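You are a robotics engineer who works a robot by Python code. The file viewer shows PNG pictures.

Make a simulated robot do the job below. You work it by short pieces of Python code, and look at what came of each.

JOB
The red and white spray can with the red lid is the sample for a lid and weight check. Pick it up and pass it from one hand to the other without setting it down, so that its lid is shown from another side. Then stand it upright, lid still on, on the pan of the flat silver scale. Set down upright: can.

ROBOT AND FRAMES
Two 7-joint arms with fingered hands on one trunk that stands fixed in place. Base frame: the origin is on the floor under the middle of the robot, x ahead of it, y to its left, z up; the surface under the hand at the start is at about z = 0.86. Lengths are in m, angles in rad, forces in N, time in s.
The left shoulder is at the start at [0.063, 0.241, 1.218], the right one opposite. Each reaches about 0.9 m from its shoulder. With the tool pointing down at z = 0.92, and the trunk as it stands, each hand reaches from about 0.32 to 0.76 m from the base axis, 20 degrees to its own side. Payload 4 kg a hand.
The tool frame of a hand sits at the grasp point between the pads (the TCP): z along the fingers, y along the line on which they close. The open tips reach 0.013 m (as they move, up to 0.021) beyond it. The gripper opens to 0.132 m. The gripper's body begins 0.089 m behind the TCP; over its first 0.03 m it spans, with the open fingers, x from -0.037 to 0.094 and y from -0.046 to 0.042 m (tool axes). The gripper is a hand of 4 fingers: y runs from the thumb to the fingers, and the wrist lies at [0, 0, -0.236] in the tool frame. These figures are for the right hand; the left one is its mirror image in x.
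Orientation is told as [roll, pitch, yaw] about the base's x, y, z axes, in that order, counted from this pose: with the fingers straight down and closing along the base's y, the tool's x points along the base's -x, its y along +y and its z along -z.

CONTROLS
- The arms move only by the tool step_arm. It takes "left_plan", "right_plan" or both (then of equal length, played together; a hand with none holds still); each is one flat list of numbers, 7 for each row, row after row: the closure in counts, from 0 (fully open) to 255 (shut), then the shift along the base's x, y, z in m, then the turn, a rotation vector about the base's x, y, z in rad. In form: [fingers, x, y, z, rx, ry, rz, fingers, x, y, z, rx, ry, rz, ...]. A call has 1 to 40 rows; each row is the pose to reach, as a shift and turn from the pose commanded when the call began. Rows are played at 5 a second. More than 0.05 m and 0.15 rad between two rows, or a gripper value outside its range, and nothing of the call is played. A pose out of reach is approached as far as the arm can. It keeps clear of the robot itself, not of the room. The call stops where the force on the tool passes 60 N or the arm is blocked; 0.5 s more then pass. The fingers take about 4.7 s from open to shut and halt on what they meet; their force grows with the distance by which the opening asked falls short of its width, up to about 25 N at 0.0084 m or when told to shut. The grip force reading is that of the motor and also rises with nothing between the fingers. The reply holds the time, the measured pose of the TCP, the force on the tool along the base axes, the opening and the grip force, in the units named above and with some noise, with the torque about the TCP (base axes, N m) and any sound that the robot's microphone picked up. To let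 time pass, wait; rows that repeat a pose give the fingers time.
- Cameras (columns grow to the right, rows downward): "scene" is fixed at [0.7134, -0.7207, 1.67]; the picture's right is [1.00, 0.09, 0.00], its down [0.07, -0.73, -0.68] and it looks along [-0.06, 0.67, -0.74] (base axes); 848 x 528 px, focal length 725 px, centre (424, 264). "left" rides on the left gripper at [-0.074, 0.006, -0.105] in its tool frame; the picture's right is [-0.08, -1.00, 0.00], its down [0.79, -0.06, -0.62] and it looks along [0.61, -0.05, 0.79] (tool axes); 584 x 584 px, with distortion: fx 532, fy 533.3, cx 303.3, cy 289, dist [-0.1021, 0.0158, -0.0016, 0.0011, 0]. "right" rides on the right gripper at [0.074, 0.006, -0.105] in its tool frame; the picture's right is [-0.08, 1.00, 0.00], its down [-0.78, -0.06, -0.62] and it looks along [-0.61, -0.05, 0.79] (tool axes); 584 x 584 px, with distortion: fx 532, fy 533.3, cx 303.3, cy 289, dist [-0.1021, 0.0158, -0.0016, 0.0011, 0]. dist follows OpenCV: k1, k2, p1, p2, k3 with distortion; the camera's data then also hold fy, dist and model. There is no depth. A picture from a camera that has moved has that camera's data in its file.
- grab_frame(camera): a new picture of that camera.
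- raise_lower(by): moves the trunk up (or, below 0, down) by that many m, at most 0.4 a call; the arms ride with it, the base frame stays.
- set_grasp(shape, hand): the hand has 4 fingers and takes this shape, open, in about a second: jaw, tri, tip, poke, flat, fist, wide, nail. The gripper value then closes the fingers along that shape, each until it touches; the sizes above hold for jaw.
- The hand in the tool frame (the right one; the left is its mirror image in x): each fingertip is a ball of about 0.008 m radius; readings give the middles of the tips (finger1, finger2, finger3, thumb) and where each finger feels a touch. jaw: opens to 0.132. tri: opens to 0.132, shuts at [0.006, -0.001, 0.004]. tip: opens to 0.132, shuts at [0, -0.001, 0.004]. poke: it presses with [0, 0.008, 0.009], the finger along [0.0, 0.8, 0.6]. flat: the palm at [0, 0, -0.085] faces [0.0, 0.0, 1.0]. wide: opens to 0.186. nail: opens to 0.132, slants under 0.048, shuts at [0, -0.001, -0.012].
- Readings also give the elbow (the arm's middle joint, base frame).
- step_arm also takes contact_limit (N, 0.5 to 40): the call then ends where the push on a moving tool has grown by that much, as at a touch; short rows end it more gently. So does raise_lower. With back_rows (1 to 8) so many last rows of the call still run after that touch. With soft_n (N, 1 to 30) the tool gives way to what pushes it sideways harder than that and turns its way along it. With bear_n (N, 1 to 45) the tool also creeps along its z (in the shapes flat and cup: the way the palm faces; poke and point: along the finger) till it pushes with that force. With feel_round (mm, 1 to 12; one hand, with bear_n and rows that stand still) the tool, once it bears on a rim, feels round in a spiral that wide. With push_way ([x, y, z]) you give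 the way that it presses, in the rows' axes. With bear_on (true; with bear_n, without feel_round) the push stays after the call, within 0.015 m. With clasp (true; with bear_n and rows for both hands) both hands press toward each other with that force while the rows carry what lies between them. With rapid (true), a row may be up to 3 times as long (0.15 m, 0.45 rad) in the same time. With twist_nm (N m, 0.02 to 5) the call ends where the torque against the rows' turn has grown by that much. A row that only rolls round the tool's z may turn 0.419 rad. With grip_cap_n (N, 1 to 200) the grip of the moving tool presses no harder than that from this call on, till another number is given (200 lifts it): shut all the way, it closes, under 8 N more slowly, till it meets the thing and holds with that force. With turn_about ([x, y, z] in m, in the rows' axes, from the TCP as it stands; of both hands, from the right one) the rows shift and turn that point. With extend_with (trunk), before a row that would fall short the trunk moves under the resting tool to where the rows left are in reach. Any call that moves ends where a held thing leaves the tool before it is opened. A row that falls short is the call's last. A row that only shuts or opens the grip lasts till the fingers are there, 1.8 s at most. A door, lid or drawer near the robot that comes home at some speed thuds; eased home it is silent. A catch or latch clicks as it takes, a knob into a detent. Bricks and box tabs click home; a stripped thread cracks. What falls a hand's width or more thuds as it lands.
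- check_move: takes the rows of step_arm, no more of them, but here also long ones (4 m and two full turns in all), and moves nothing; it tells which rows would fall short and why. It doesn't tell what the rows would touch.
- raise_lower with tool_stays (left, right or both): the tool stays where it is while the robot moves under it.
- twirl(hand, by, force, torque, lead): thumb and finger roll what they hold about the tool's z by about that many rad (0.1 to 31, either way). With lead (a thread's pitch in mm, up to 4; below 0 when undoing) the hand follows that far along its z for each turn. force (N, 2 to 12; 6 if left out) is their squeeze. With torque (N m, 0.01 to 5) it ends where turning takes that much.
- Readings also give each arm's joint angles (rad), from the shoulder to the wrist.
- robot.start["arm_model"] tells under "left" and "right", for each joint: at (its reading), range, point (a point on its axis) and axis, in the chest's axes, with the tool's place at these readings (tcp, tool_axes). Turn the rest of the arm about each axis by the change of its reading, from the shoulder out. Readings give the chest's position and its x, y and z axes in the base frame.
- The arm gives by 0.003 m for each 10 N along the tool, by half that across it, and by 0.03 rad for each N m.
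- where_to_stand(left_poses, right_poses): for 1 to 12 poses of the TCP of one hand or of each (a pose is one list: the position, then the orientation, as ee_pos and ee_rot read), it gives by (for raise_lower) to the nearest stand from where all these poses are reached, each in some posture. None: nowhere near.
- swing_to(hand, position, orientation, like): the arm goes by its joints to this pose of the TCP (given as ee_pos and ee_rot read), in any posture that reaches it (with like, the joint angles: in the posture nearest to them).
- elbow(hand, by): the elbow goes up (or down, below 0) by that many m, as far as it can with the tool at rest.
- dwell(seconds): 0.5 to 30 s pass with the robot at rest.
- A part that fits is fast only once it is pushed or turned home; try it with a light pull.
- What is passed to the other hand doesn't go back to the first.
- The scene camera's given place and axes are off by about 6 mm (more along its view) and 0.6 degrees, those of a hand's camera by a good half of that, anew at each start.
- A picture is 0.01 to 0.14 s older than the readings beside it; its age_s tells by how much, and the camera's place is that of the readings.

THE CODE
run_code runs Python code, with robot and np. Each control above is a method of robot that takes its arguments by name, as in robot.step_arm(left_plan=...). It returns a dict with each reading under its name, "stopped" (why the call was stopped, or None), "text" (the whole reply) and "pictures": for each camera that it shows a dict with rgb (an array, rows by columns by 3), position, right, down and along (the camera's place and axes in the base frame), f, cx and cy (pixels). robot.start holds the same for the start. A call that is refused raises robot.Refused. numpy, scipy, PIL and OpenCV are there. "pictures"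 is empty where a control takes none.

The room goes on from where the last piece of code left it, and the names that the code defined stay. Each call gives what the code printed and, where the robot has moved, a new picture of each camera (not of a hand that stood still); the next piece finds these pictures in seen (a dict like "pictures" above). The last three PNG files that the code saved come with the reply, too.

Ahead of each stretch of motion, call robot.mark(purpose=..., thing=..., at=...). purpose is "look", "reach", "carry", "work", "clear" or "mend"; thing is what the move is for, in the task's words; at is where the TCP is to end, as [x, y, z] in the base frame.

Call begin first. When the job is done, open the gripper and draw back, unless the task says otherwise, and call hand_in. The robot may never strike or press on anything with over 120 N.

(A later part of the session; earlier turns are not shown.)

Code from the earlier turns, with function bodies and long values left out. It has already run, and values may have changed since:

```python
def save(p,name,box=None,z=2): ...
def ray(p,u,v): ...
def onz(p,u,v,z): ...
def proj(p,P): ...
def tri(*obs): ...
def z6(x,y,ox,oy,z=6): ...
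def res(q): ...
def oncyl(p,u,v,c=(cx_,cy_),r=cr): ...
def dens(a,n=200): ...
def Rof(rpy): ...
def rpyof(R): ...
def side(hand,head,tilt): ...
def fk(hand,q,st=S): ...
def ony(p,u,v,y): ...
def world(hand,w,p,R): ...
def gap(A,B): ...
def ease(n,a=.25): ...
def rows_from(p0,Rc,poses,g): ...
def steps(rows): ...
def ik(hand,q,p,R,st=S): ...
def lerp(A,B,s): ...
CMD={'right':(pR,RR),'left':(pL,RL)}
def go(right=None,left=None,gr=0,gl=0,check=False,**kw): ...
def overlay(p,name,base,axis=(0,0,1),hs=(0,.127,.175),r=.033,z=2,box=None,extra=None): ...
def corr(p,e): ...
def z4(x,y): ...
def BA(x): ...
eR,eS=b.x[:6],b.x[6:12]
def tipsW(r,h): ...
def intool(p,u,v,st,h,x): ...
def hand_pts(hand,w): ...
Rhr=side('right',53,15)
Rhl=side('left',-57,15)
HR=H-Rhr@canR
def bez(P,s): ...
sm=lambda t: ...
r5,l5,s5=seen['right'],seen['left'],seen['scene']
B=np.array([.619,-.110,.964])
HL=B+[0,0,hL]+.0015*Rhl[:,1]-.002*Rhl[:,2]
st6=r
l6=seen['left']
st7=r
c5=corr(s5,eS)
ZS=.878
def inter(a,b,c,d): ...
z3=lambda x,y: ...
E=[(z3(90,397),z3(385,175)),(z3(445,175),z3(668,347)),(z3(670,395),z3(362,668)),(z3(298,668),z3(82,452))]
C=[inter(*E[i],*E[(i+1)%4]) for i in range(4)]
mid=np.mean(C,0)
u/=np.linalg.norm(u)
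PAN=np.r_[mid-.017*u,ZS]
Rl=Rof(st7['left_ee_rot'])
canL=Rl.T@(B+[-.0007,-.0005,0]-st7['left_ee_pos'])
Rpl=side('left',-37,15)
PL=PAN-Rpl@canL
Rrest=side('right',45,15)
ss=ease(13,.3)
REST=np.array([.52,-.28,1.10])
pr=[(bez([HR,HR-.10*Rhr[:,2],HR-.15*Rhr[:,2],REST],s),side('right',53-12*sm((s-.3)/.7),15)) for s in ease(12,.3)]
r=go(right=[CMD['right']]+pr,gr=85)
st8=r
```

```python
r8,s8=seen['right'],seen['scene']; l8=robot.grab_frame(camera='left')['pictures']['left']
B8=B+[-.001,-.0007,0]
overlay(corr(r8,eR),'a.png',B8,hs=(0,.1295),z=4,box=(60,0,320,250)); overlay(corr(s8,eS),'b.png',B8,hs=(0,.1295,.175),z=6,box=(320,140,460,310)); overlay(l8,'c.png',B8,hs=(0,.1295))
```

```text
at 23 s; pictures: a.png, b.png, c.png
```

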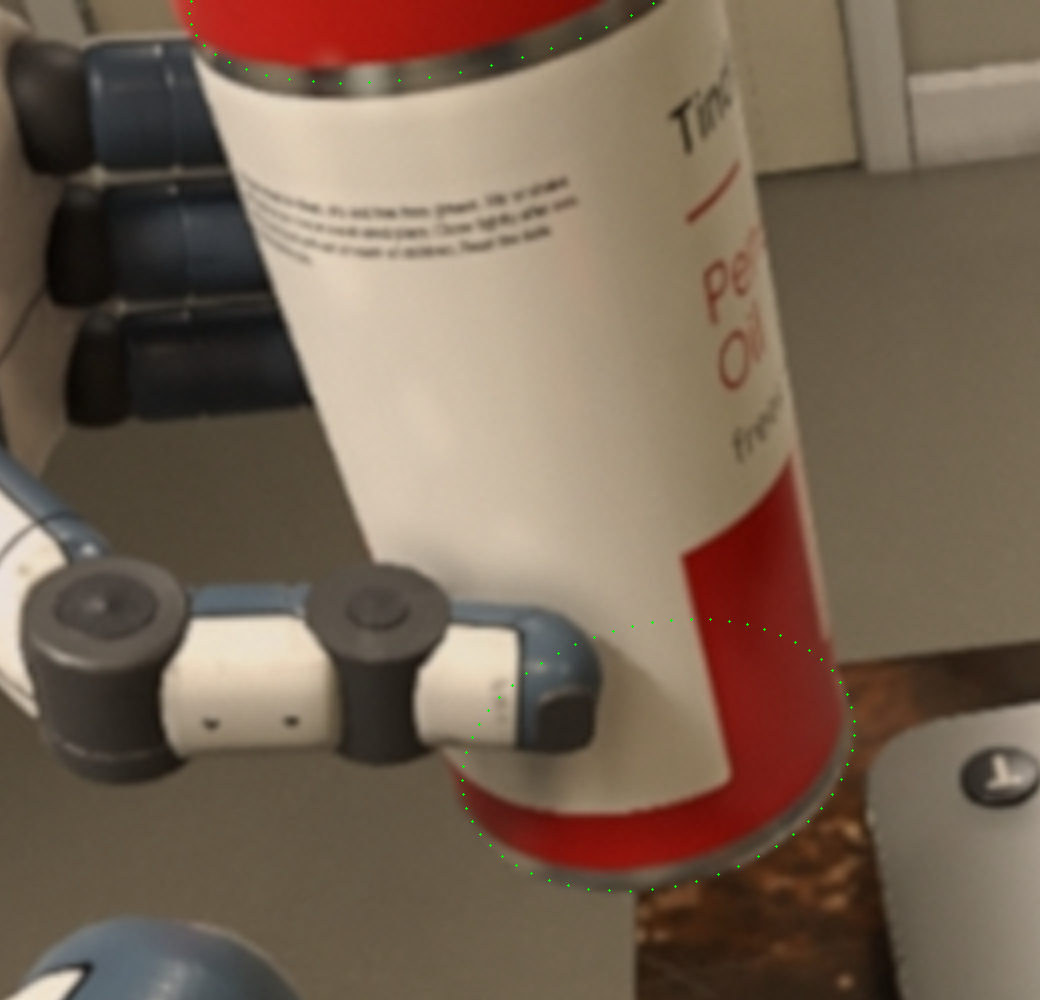

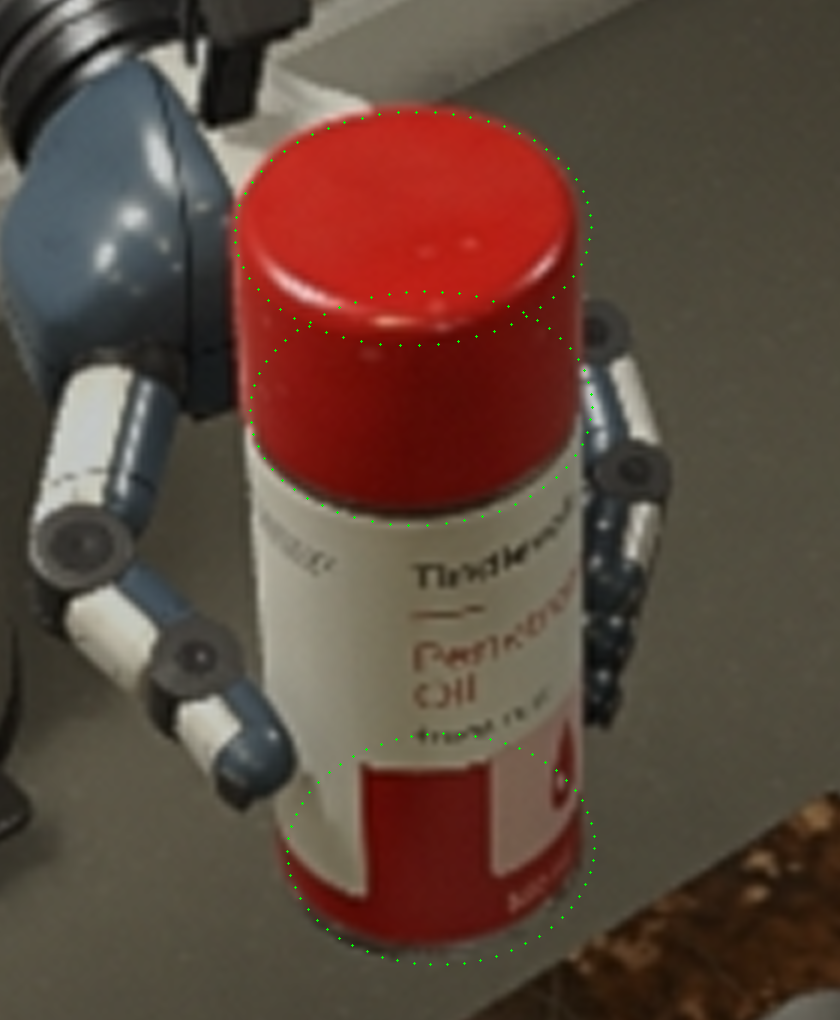

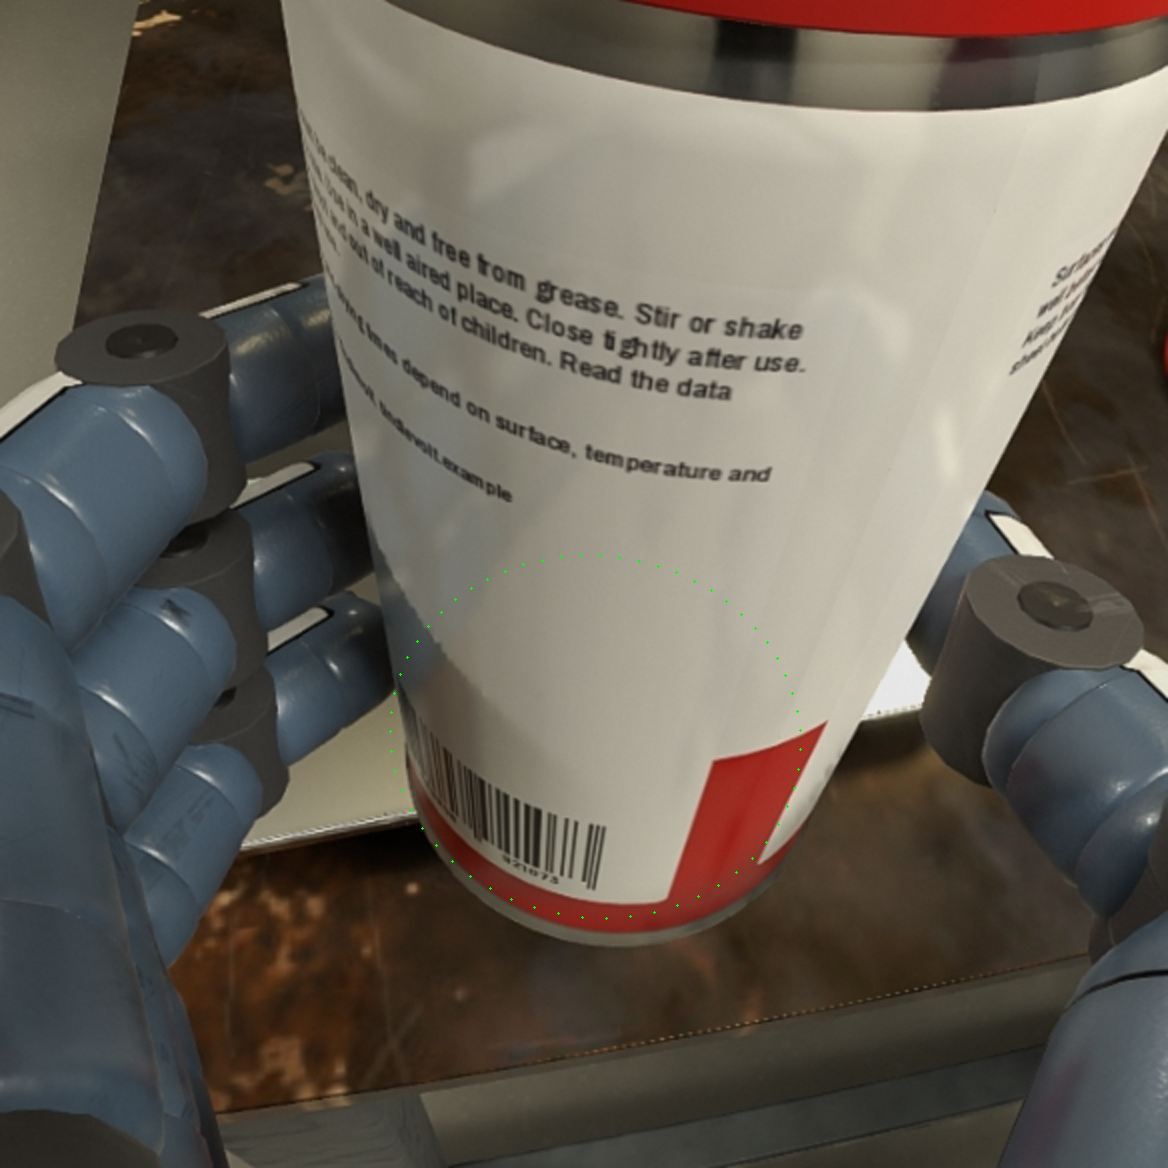

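```python
Rl=Rof(st8['left_ee_rot']); canL=Rl.T@(B8+[-.0012,.0005,0]-st8['left_ee_pos'])
Rpl=side('left',-40,15); PL=PAN-Rpl@canL; print(PL)
robot.mark(purpose='carry',thing='red and white spray can',at=[float(v) for v in PL])
AB=PL+[0,0,.012]
pl=[(bez([HL,HL+[.035,-.06,0],AB+[0,0,.05],AB],s),side('left',-57+17*sm(s/.85),15)) for s in ease(13,.35)]
A=world('left',.06,PL,Rpl); print('lowest hand point over pan',(A[0][:,2]-A[1]).min()-ZS)
chk=robot.check_move(left_plan=rows_from(*CMD['left'],pl+[(PL-[0,0,.008],Rpl)],165))['text']; print(chk)
if 'every row is in reach' in chk:
    r=go(left=pl,gl=165)
    if not r['stopped']:
        dz=[.003,.006,.008,.0095,.011,.012,.013,.014,.015,.016,.017,.018,.019,.020]
        r=go(left=[(AB-[0,0,d],Rpl) for d in dz],gl=165,contact_limit=3); st9=r
```

```text
[ 0.6854 -0.2112  0.9277]
lowest hand point over pan 0.017683401964486034
every row is in reach
left fingertips at the last pose, as now bent (base frame): [[0.715, -0.192, 0.941], [0.711, -0.188, 0.919], [0.706, -0.184, 0.896], [0.661, -0.246, 0.919]]
t: 26.6
left_ee_pos: [0.6848, -0.2106, 0.939]
left_ee_rot: [-0.009, -1.304, -0.69]
left_force: [0.2, 0.7, -0.2]
left_ft_torque: [0.01, -0.05, 0.02]
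left_grip_width: 0.0586
left_grip_force: 25.1
left_shape: jaw
left_fingertips: [[-0.0237, 0.0325, 0.0053], [-0.0002, 0.0341, 0.005], [0.0233, 0.0348, 0.0051], [0.0004, -0.0431, 0.0043]]
left_touch: [[-0.0237, 0.0279, 0.003], [-0.0006, 0.0279, 0.0056], [0.0225, 0.0291, 0.0056], [-0.0002, -0.0364, 0.0037]]
left_joint angles: [1.227, 0.01, 1.48, 1.178, -0.206, 0.511, 0.003]
left_elbow: [0.3777, 0.2124, 1.0838]
right_ee_pos: [0.5211, -0.2796, 1.1002]
right_ee_rot: [0.0, 1.313, -2.423]
right_force: [-0.7, 0.0, 0.5]
right_ft_torque: [0.03, -0.03, -0.01]
right_grip_width: 0.0873
right_grip_force: 0.0
right_shape: jaw
right_fingertips: [[0.0224, 0.0517, 0.0047], [-0.0001, 0.0528, 0.005], [-0.0229, 0.0511, 0.0041], [0.0002, -0.0551, 0.0031]]
right_joint angles: [2.791, 0.778, -0.318, 2.225, -1.534, 0.782, 1.73]
right_elbow: [0.1815, -0.4904, 1.4255]
left joints allow a turn about the tool's z of: [1.92, -2.443]
trunk travel left (down, up): [-0.231, 0.12]
chest position: [0.0442, -0.0016, 1.2192]
chest axes: [[0.9987, 0.0, -0.0518], [0.0, 1.0, 0.0001], [0.0518, -0.0001, 0.9987]]
t: 29.3
left_ee_pos: [0.6841, -0.2109, 0.9272]
left_ee_rot: [0.004, -1.305, -0.7]
left_force: [-0.4, 0.5, 1.2]
left_ft_torque: [0.14, -0.03, -0.01]
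left_grip_width: 0.0586
left_grip_force: 24.9
left_shape: jaw
left_fingertips: [[-0.0237, 0.0325, 0.0053], [-0.0002, 0.0341, 0.005], [0.0233, 0.0348, 0.0051], [0.0004, -0.0431, 0.0043]]
left_touch: [[-0.0229, 0.0281, 0.0036], [-0.0002, 0.028, 0.0054], [0.0235, 0.0289, 0.005], [-0.0002, -0.037, 0.004]]
left_joint angles: [1.203, 0.002, 1.484, 1.15, -0.248, 0.497, 0.019]
left_elbow: [0.3774, 0.2108, 1.0772]
right_ee_pos: [0.5207, -0.2795, 1.1003]
right_ee_rot: [0.0, 1.313, -2.423]
right_force: [-0.4, 0.8, 0.0]
right_ft_torque: [0.0, 0.0, 0.02]
right_grip_width: 0.0873
right_grip_force: 0.1
right_shape: jaw
right_fingertips: [[0.0224, 0.0517, 0.0047], [-0.0001, 0.0528, 0.005], [-0.0229, 0.0511, 0.0041], [0.0002, -0.0551, 0.0031]]
right_joint angles: [2.791, 0.778, -0.316, 2.225, -1.534, 0.782, 1.73]
right_elbow: [0.1815, -0.4904, 1.4255]
left joints allow a turn about the tool's z of: [1.92, -2.443]
trunk travel left (down, up): [-0.231, 0.12]
chest position: [0.0438, -0.0015, 1.2192]
chest axes: [[0.9987, 0.0, -0.0515], [0.0, 1.0, 0.0], [0.0515, 0.0, 0.9987]]
stopped in row 11 (left hand): the force on the tool changed by as much as was asked; the commanded pose now lies on the row's line, as far along as the tool got
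at 29 s; pictures: scene, left
```

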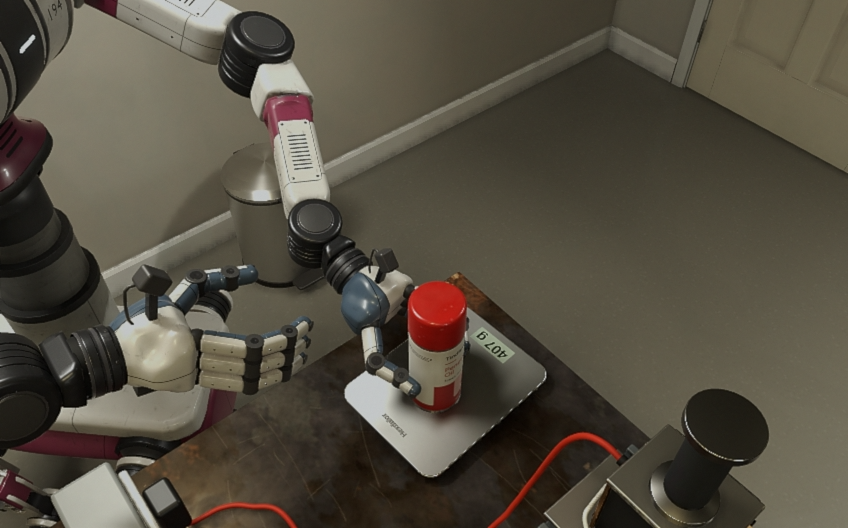

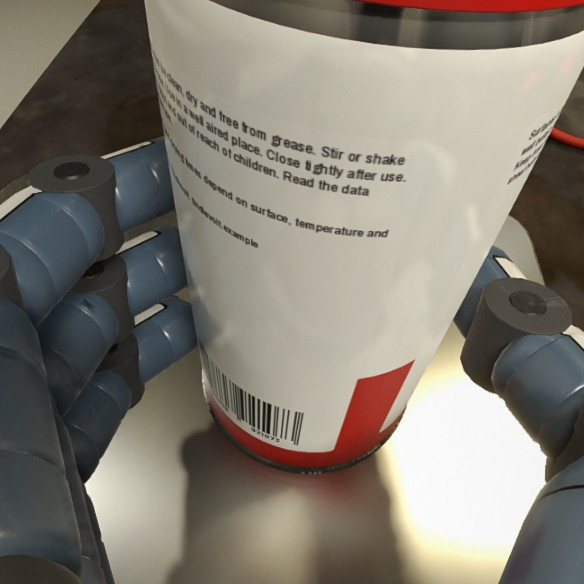

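```python
p0,Rc=CMD['left']; zt=Rc[:,2]
END=p0-.15*zt+np.array([.01,.03,.045])
pl=[(bez([p0,p0-.07*zt,p0-.12*zt+[0,0,.01],END],s),Rc) for s in ease(12,.3)]
gl=[70]+list(np.linspace(64,0,12).round())
print([round(gap(world('right',.088,*CMD['right']),world('left',.13,*x))[0],3) for x in pl])
chk=robot.check_move(left_plan=rows_from(p0,Rc,[(p0,Rc)]+pl,gl))['text']; print(chk)
if 'every row is in reach' in chk:
    robot.mark(purpose='clear',thing='red and white spray can',at=[float(v) for v in END])
    r=go(left=[(p0,Rc)]+pl,gl=gl); st10=r
```

```text
[np.float64(0.126), np.float64(0.124), np.float64(0.123), np.float64(0.123), np.float64(0.123), np.float64(0.122), np.float64(0.118), np.float64(0.114), np.float64(0.112), np.float64(0.111), np.float64(0.111), np.float64(0.111)]
every row is in reach
left fingertips at the last pose, as now bent (base frame): [[0.614, -0.069, 1.031], [0.61, -0.065, 1.009], [0.605, -0.061, 0.987], [0.559, -0.123, 1.01]]
t: 34.3
left_ee_pos: [0.5842, -0.0884, 1.0091]
left_ee_rot: [-0.011, -1.307, -0.688]
left_force: [0.1, 0.6, 0.1]
left_ft_torque: [0.01, 0.03, 0.02]
left_grip_width: 0.1317
left_grip_force: 0.1
left_shape: jaw
left_fingertips: [[-0.0233, 0.0743, 0.0048], [-0.0004, 0.0745, 0.0046], [0.0233, 0.0741, 0.005], [0.0005, -0.0765, 0.0042]]
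left_joint angles: [1.328, 0.469, 1.449, 1.962, -0.103, 0.826, -0.065]
left_elbow: [0.3698, 0.3707, 1.1203]
right_ee_pos: [0.5209, -0.2796, 1.1003]
right_ee_rot: [0.0, 1.313, -2.423]
right_force: [-0.5, -0.4, -0.1]
right_ft_torque: [0.01, 0.02, 0.02]
right_grip_width: 0.0873
right_grip_force: 0.0
right_shape: jaw
right_fingertips: [[0.0224, 0.0517, 0.0047], [-0.0001, 0.0528, 0.005], [-0.0229, 0.0511, 0.0041], [0.0002, -0.0551, 0.0031]]
right_joint angles: [2.789, 0.778, -0.316, 2.225, -1.534, 0.782, 1.73]
right_elbow: [0.1815, -0.4904, 1.4255]
left joints allow a turn about the tool's z of: [3.316, -4.538]
trunk travel left (down, up): [-0.231, 0.12]
chest position: [0.0438, -0.0016, 1.2197]
chest axes: [[0.9987, 0.0, -0.0511], [0.0, 1.0, 0.0001], [0.0511, -0.0001, 0.9987]]
at 34 s; pictures: scene, left
```

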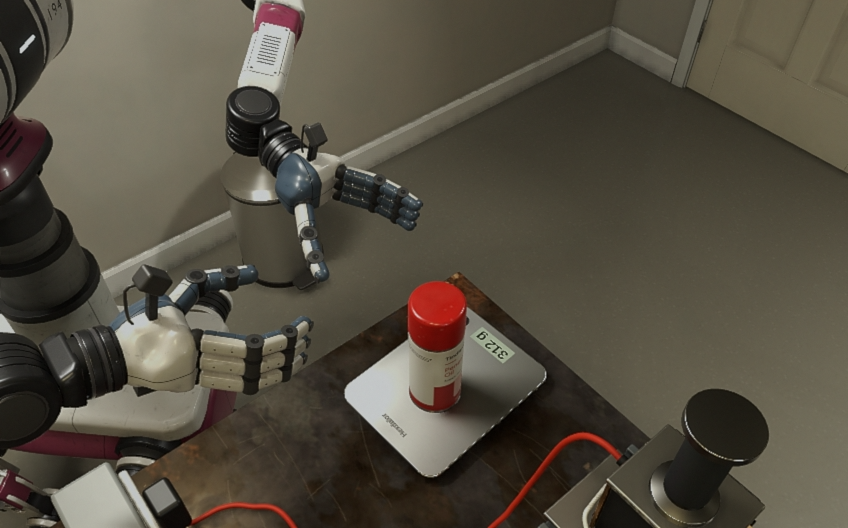

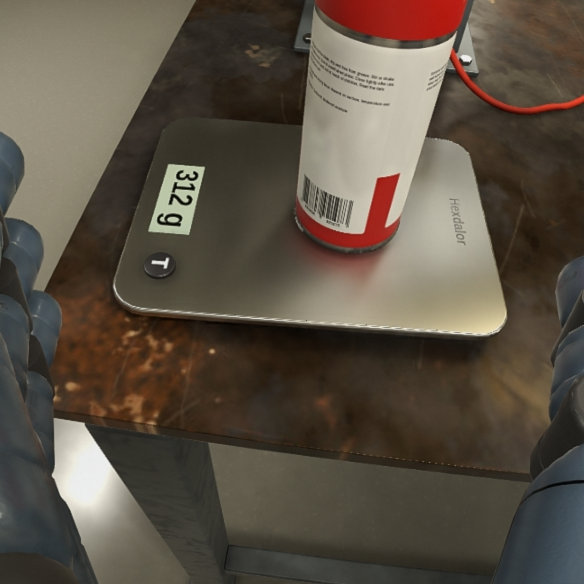

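Request:
hand_in()

```text
Handed in.
```

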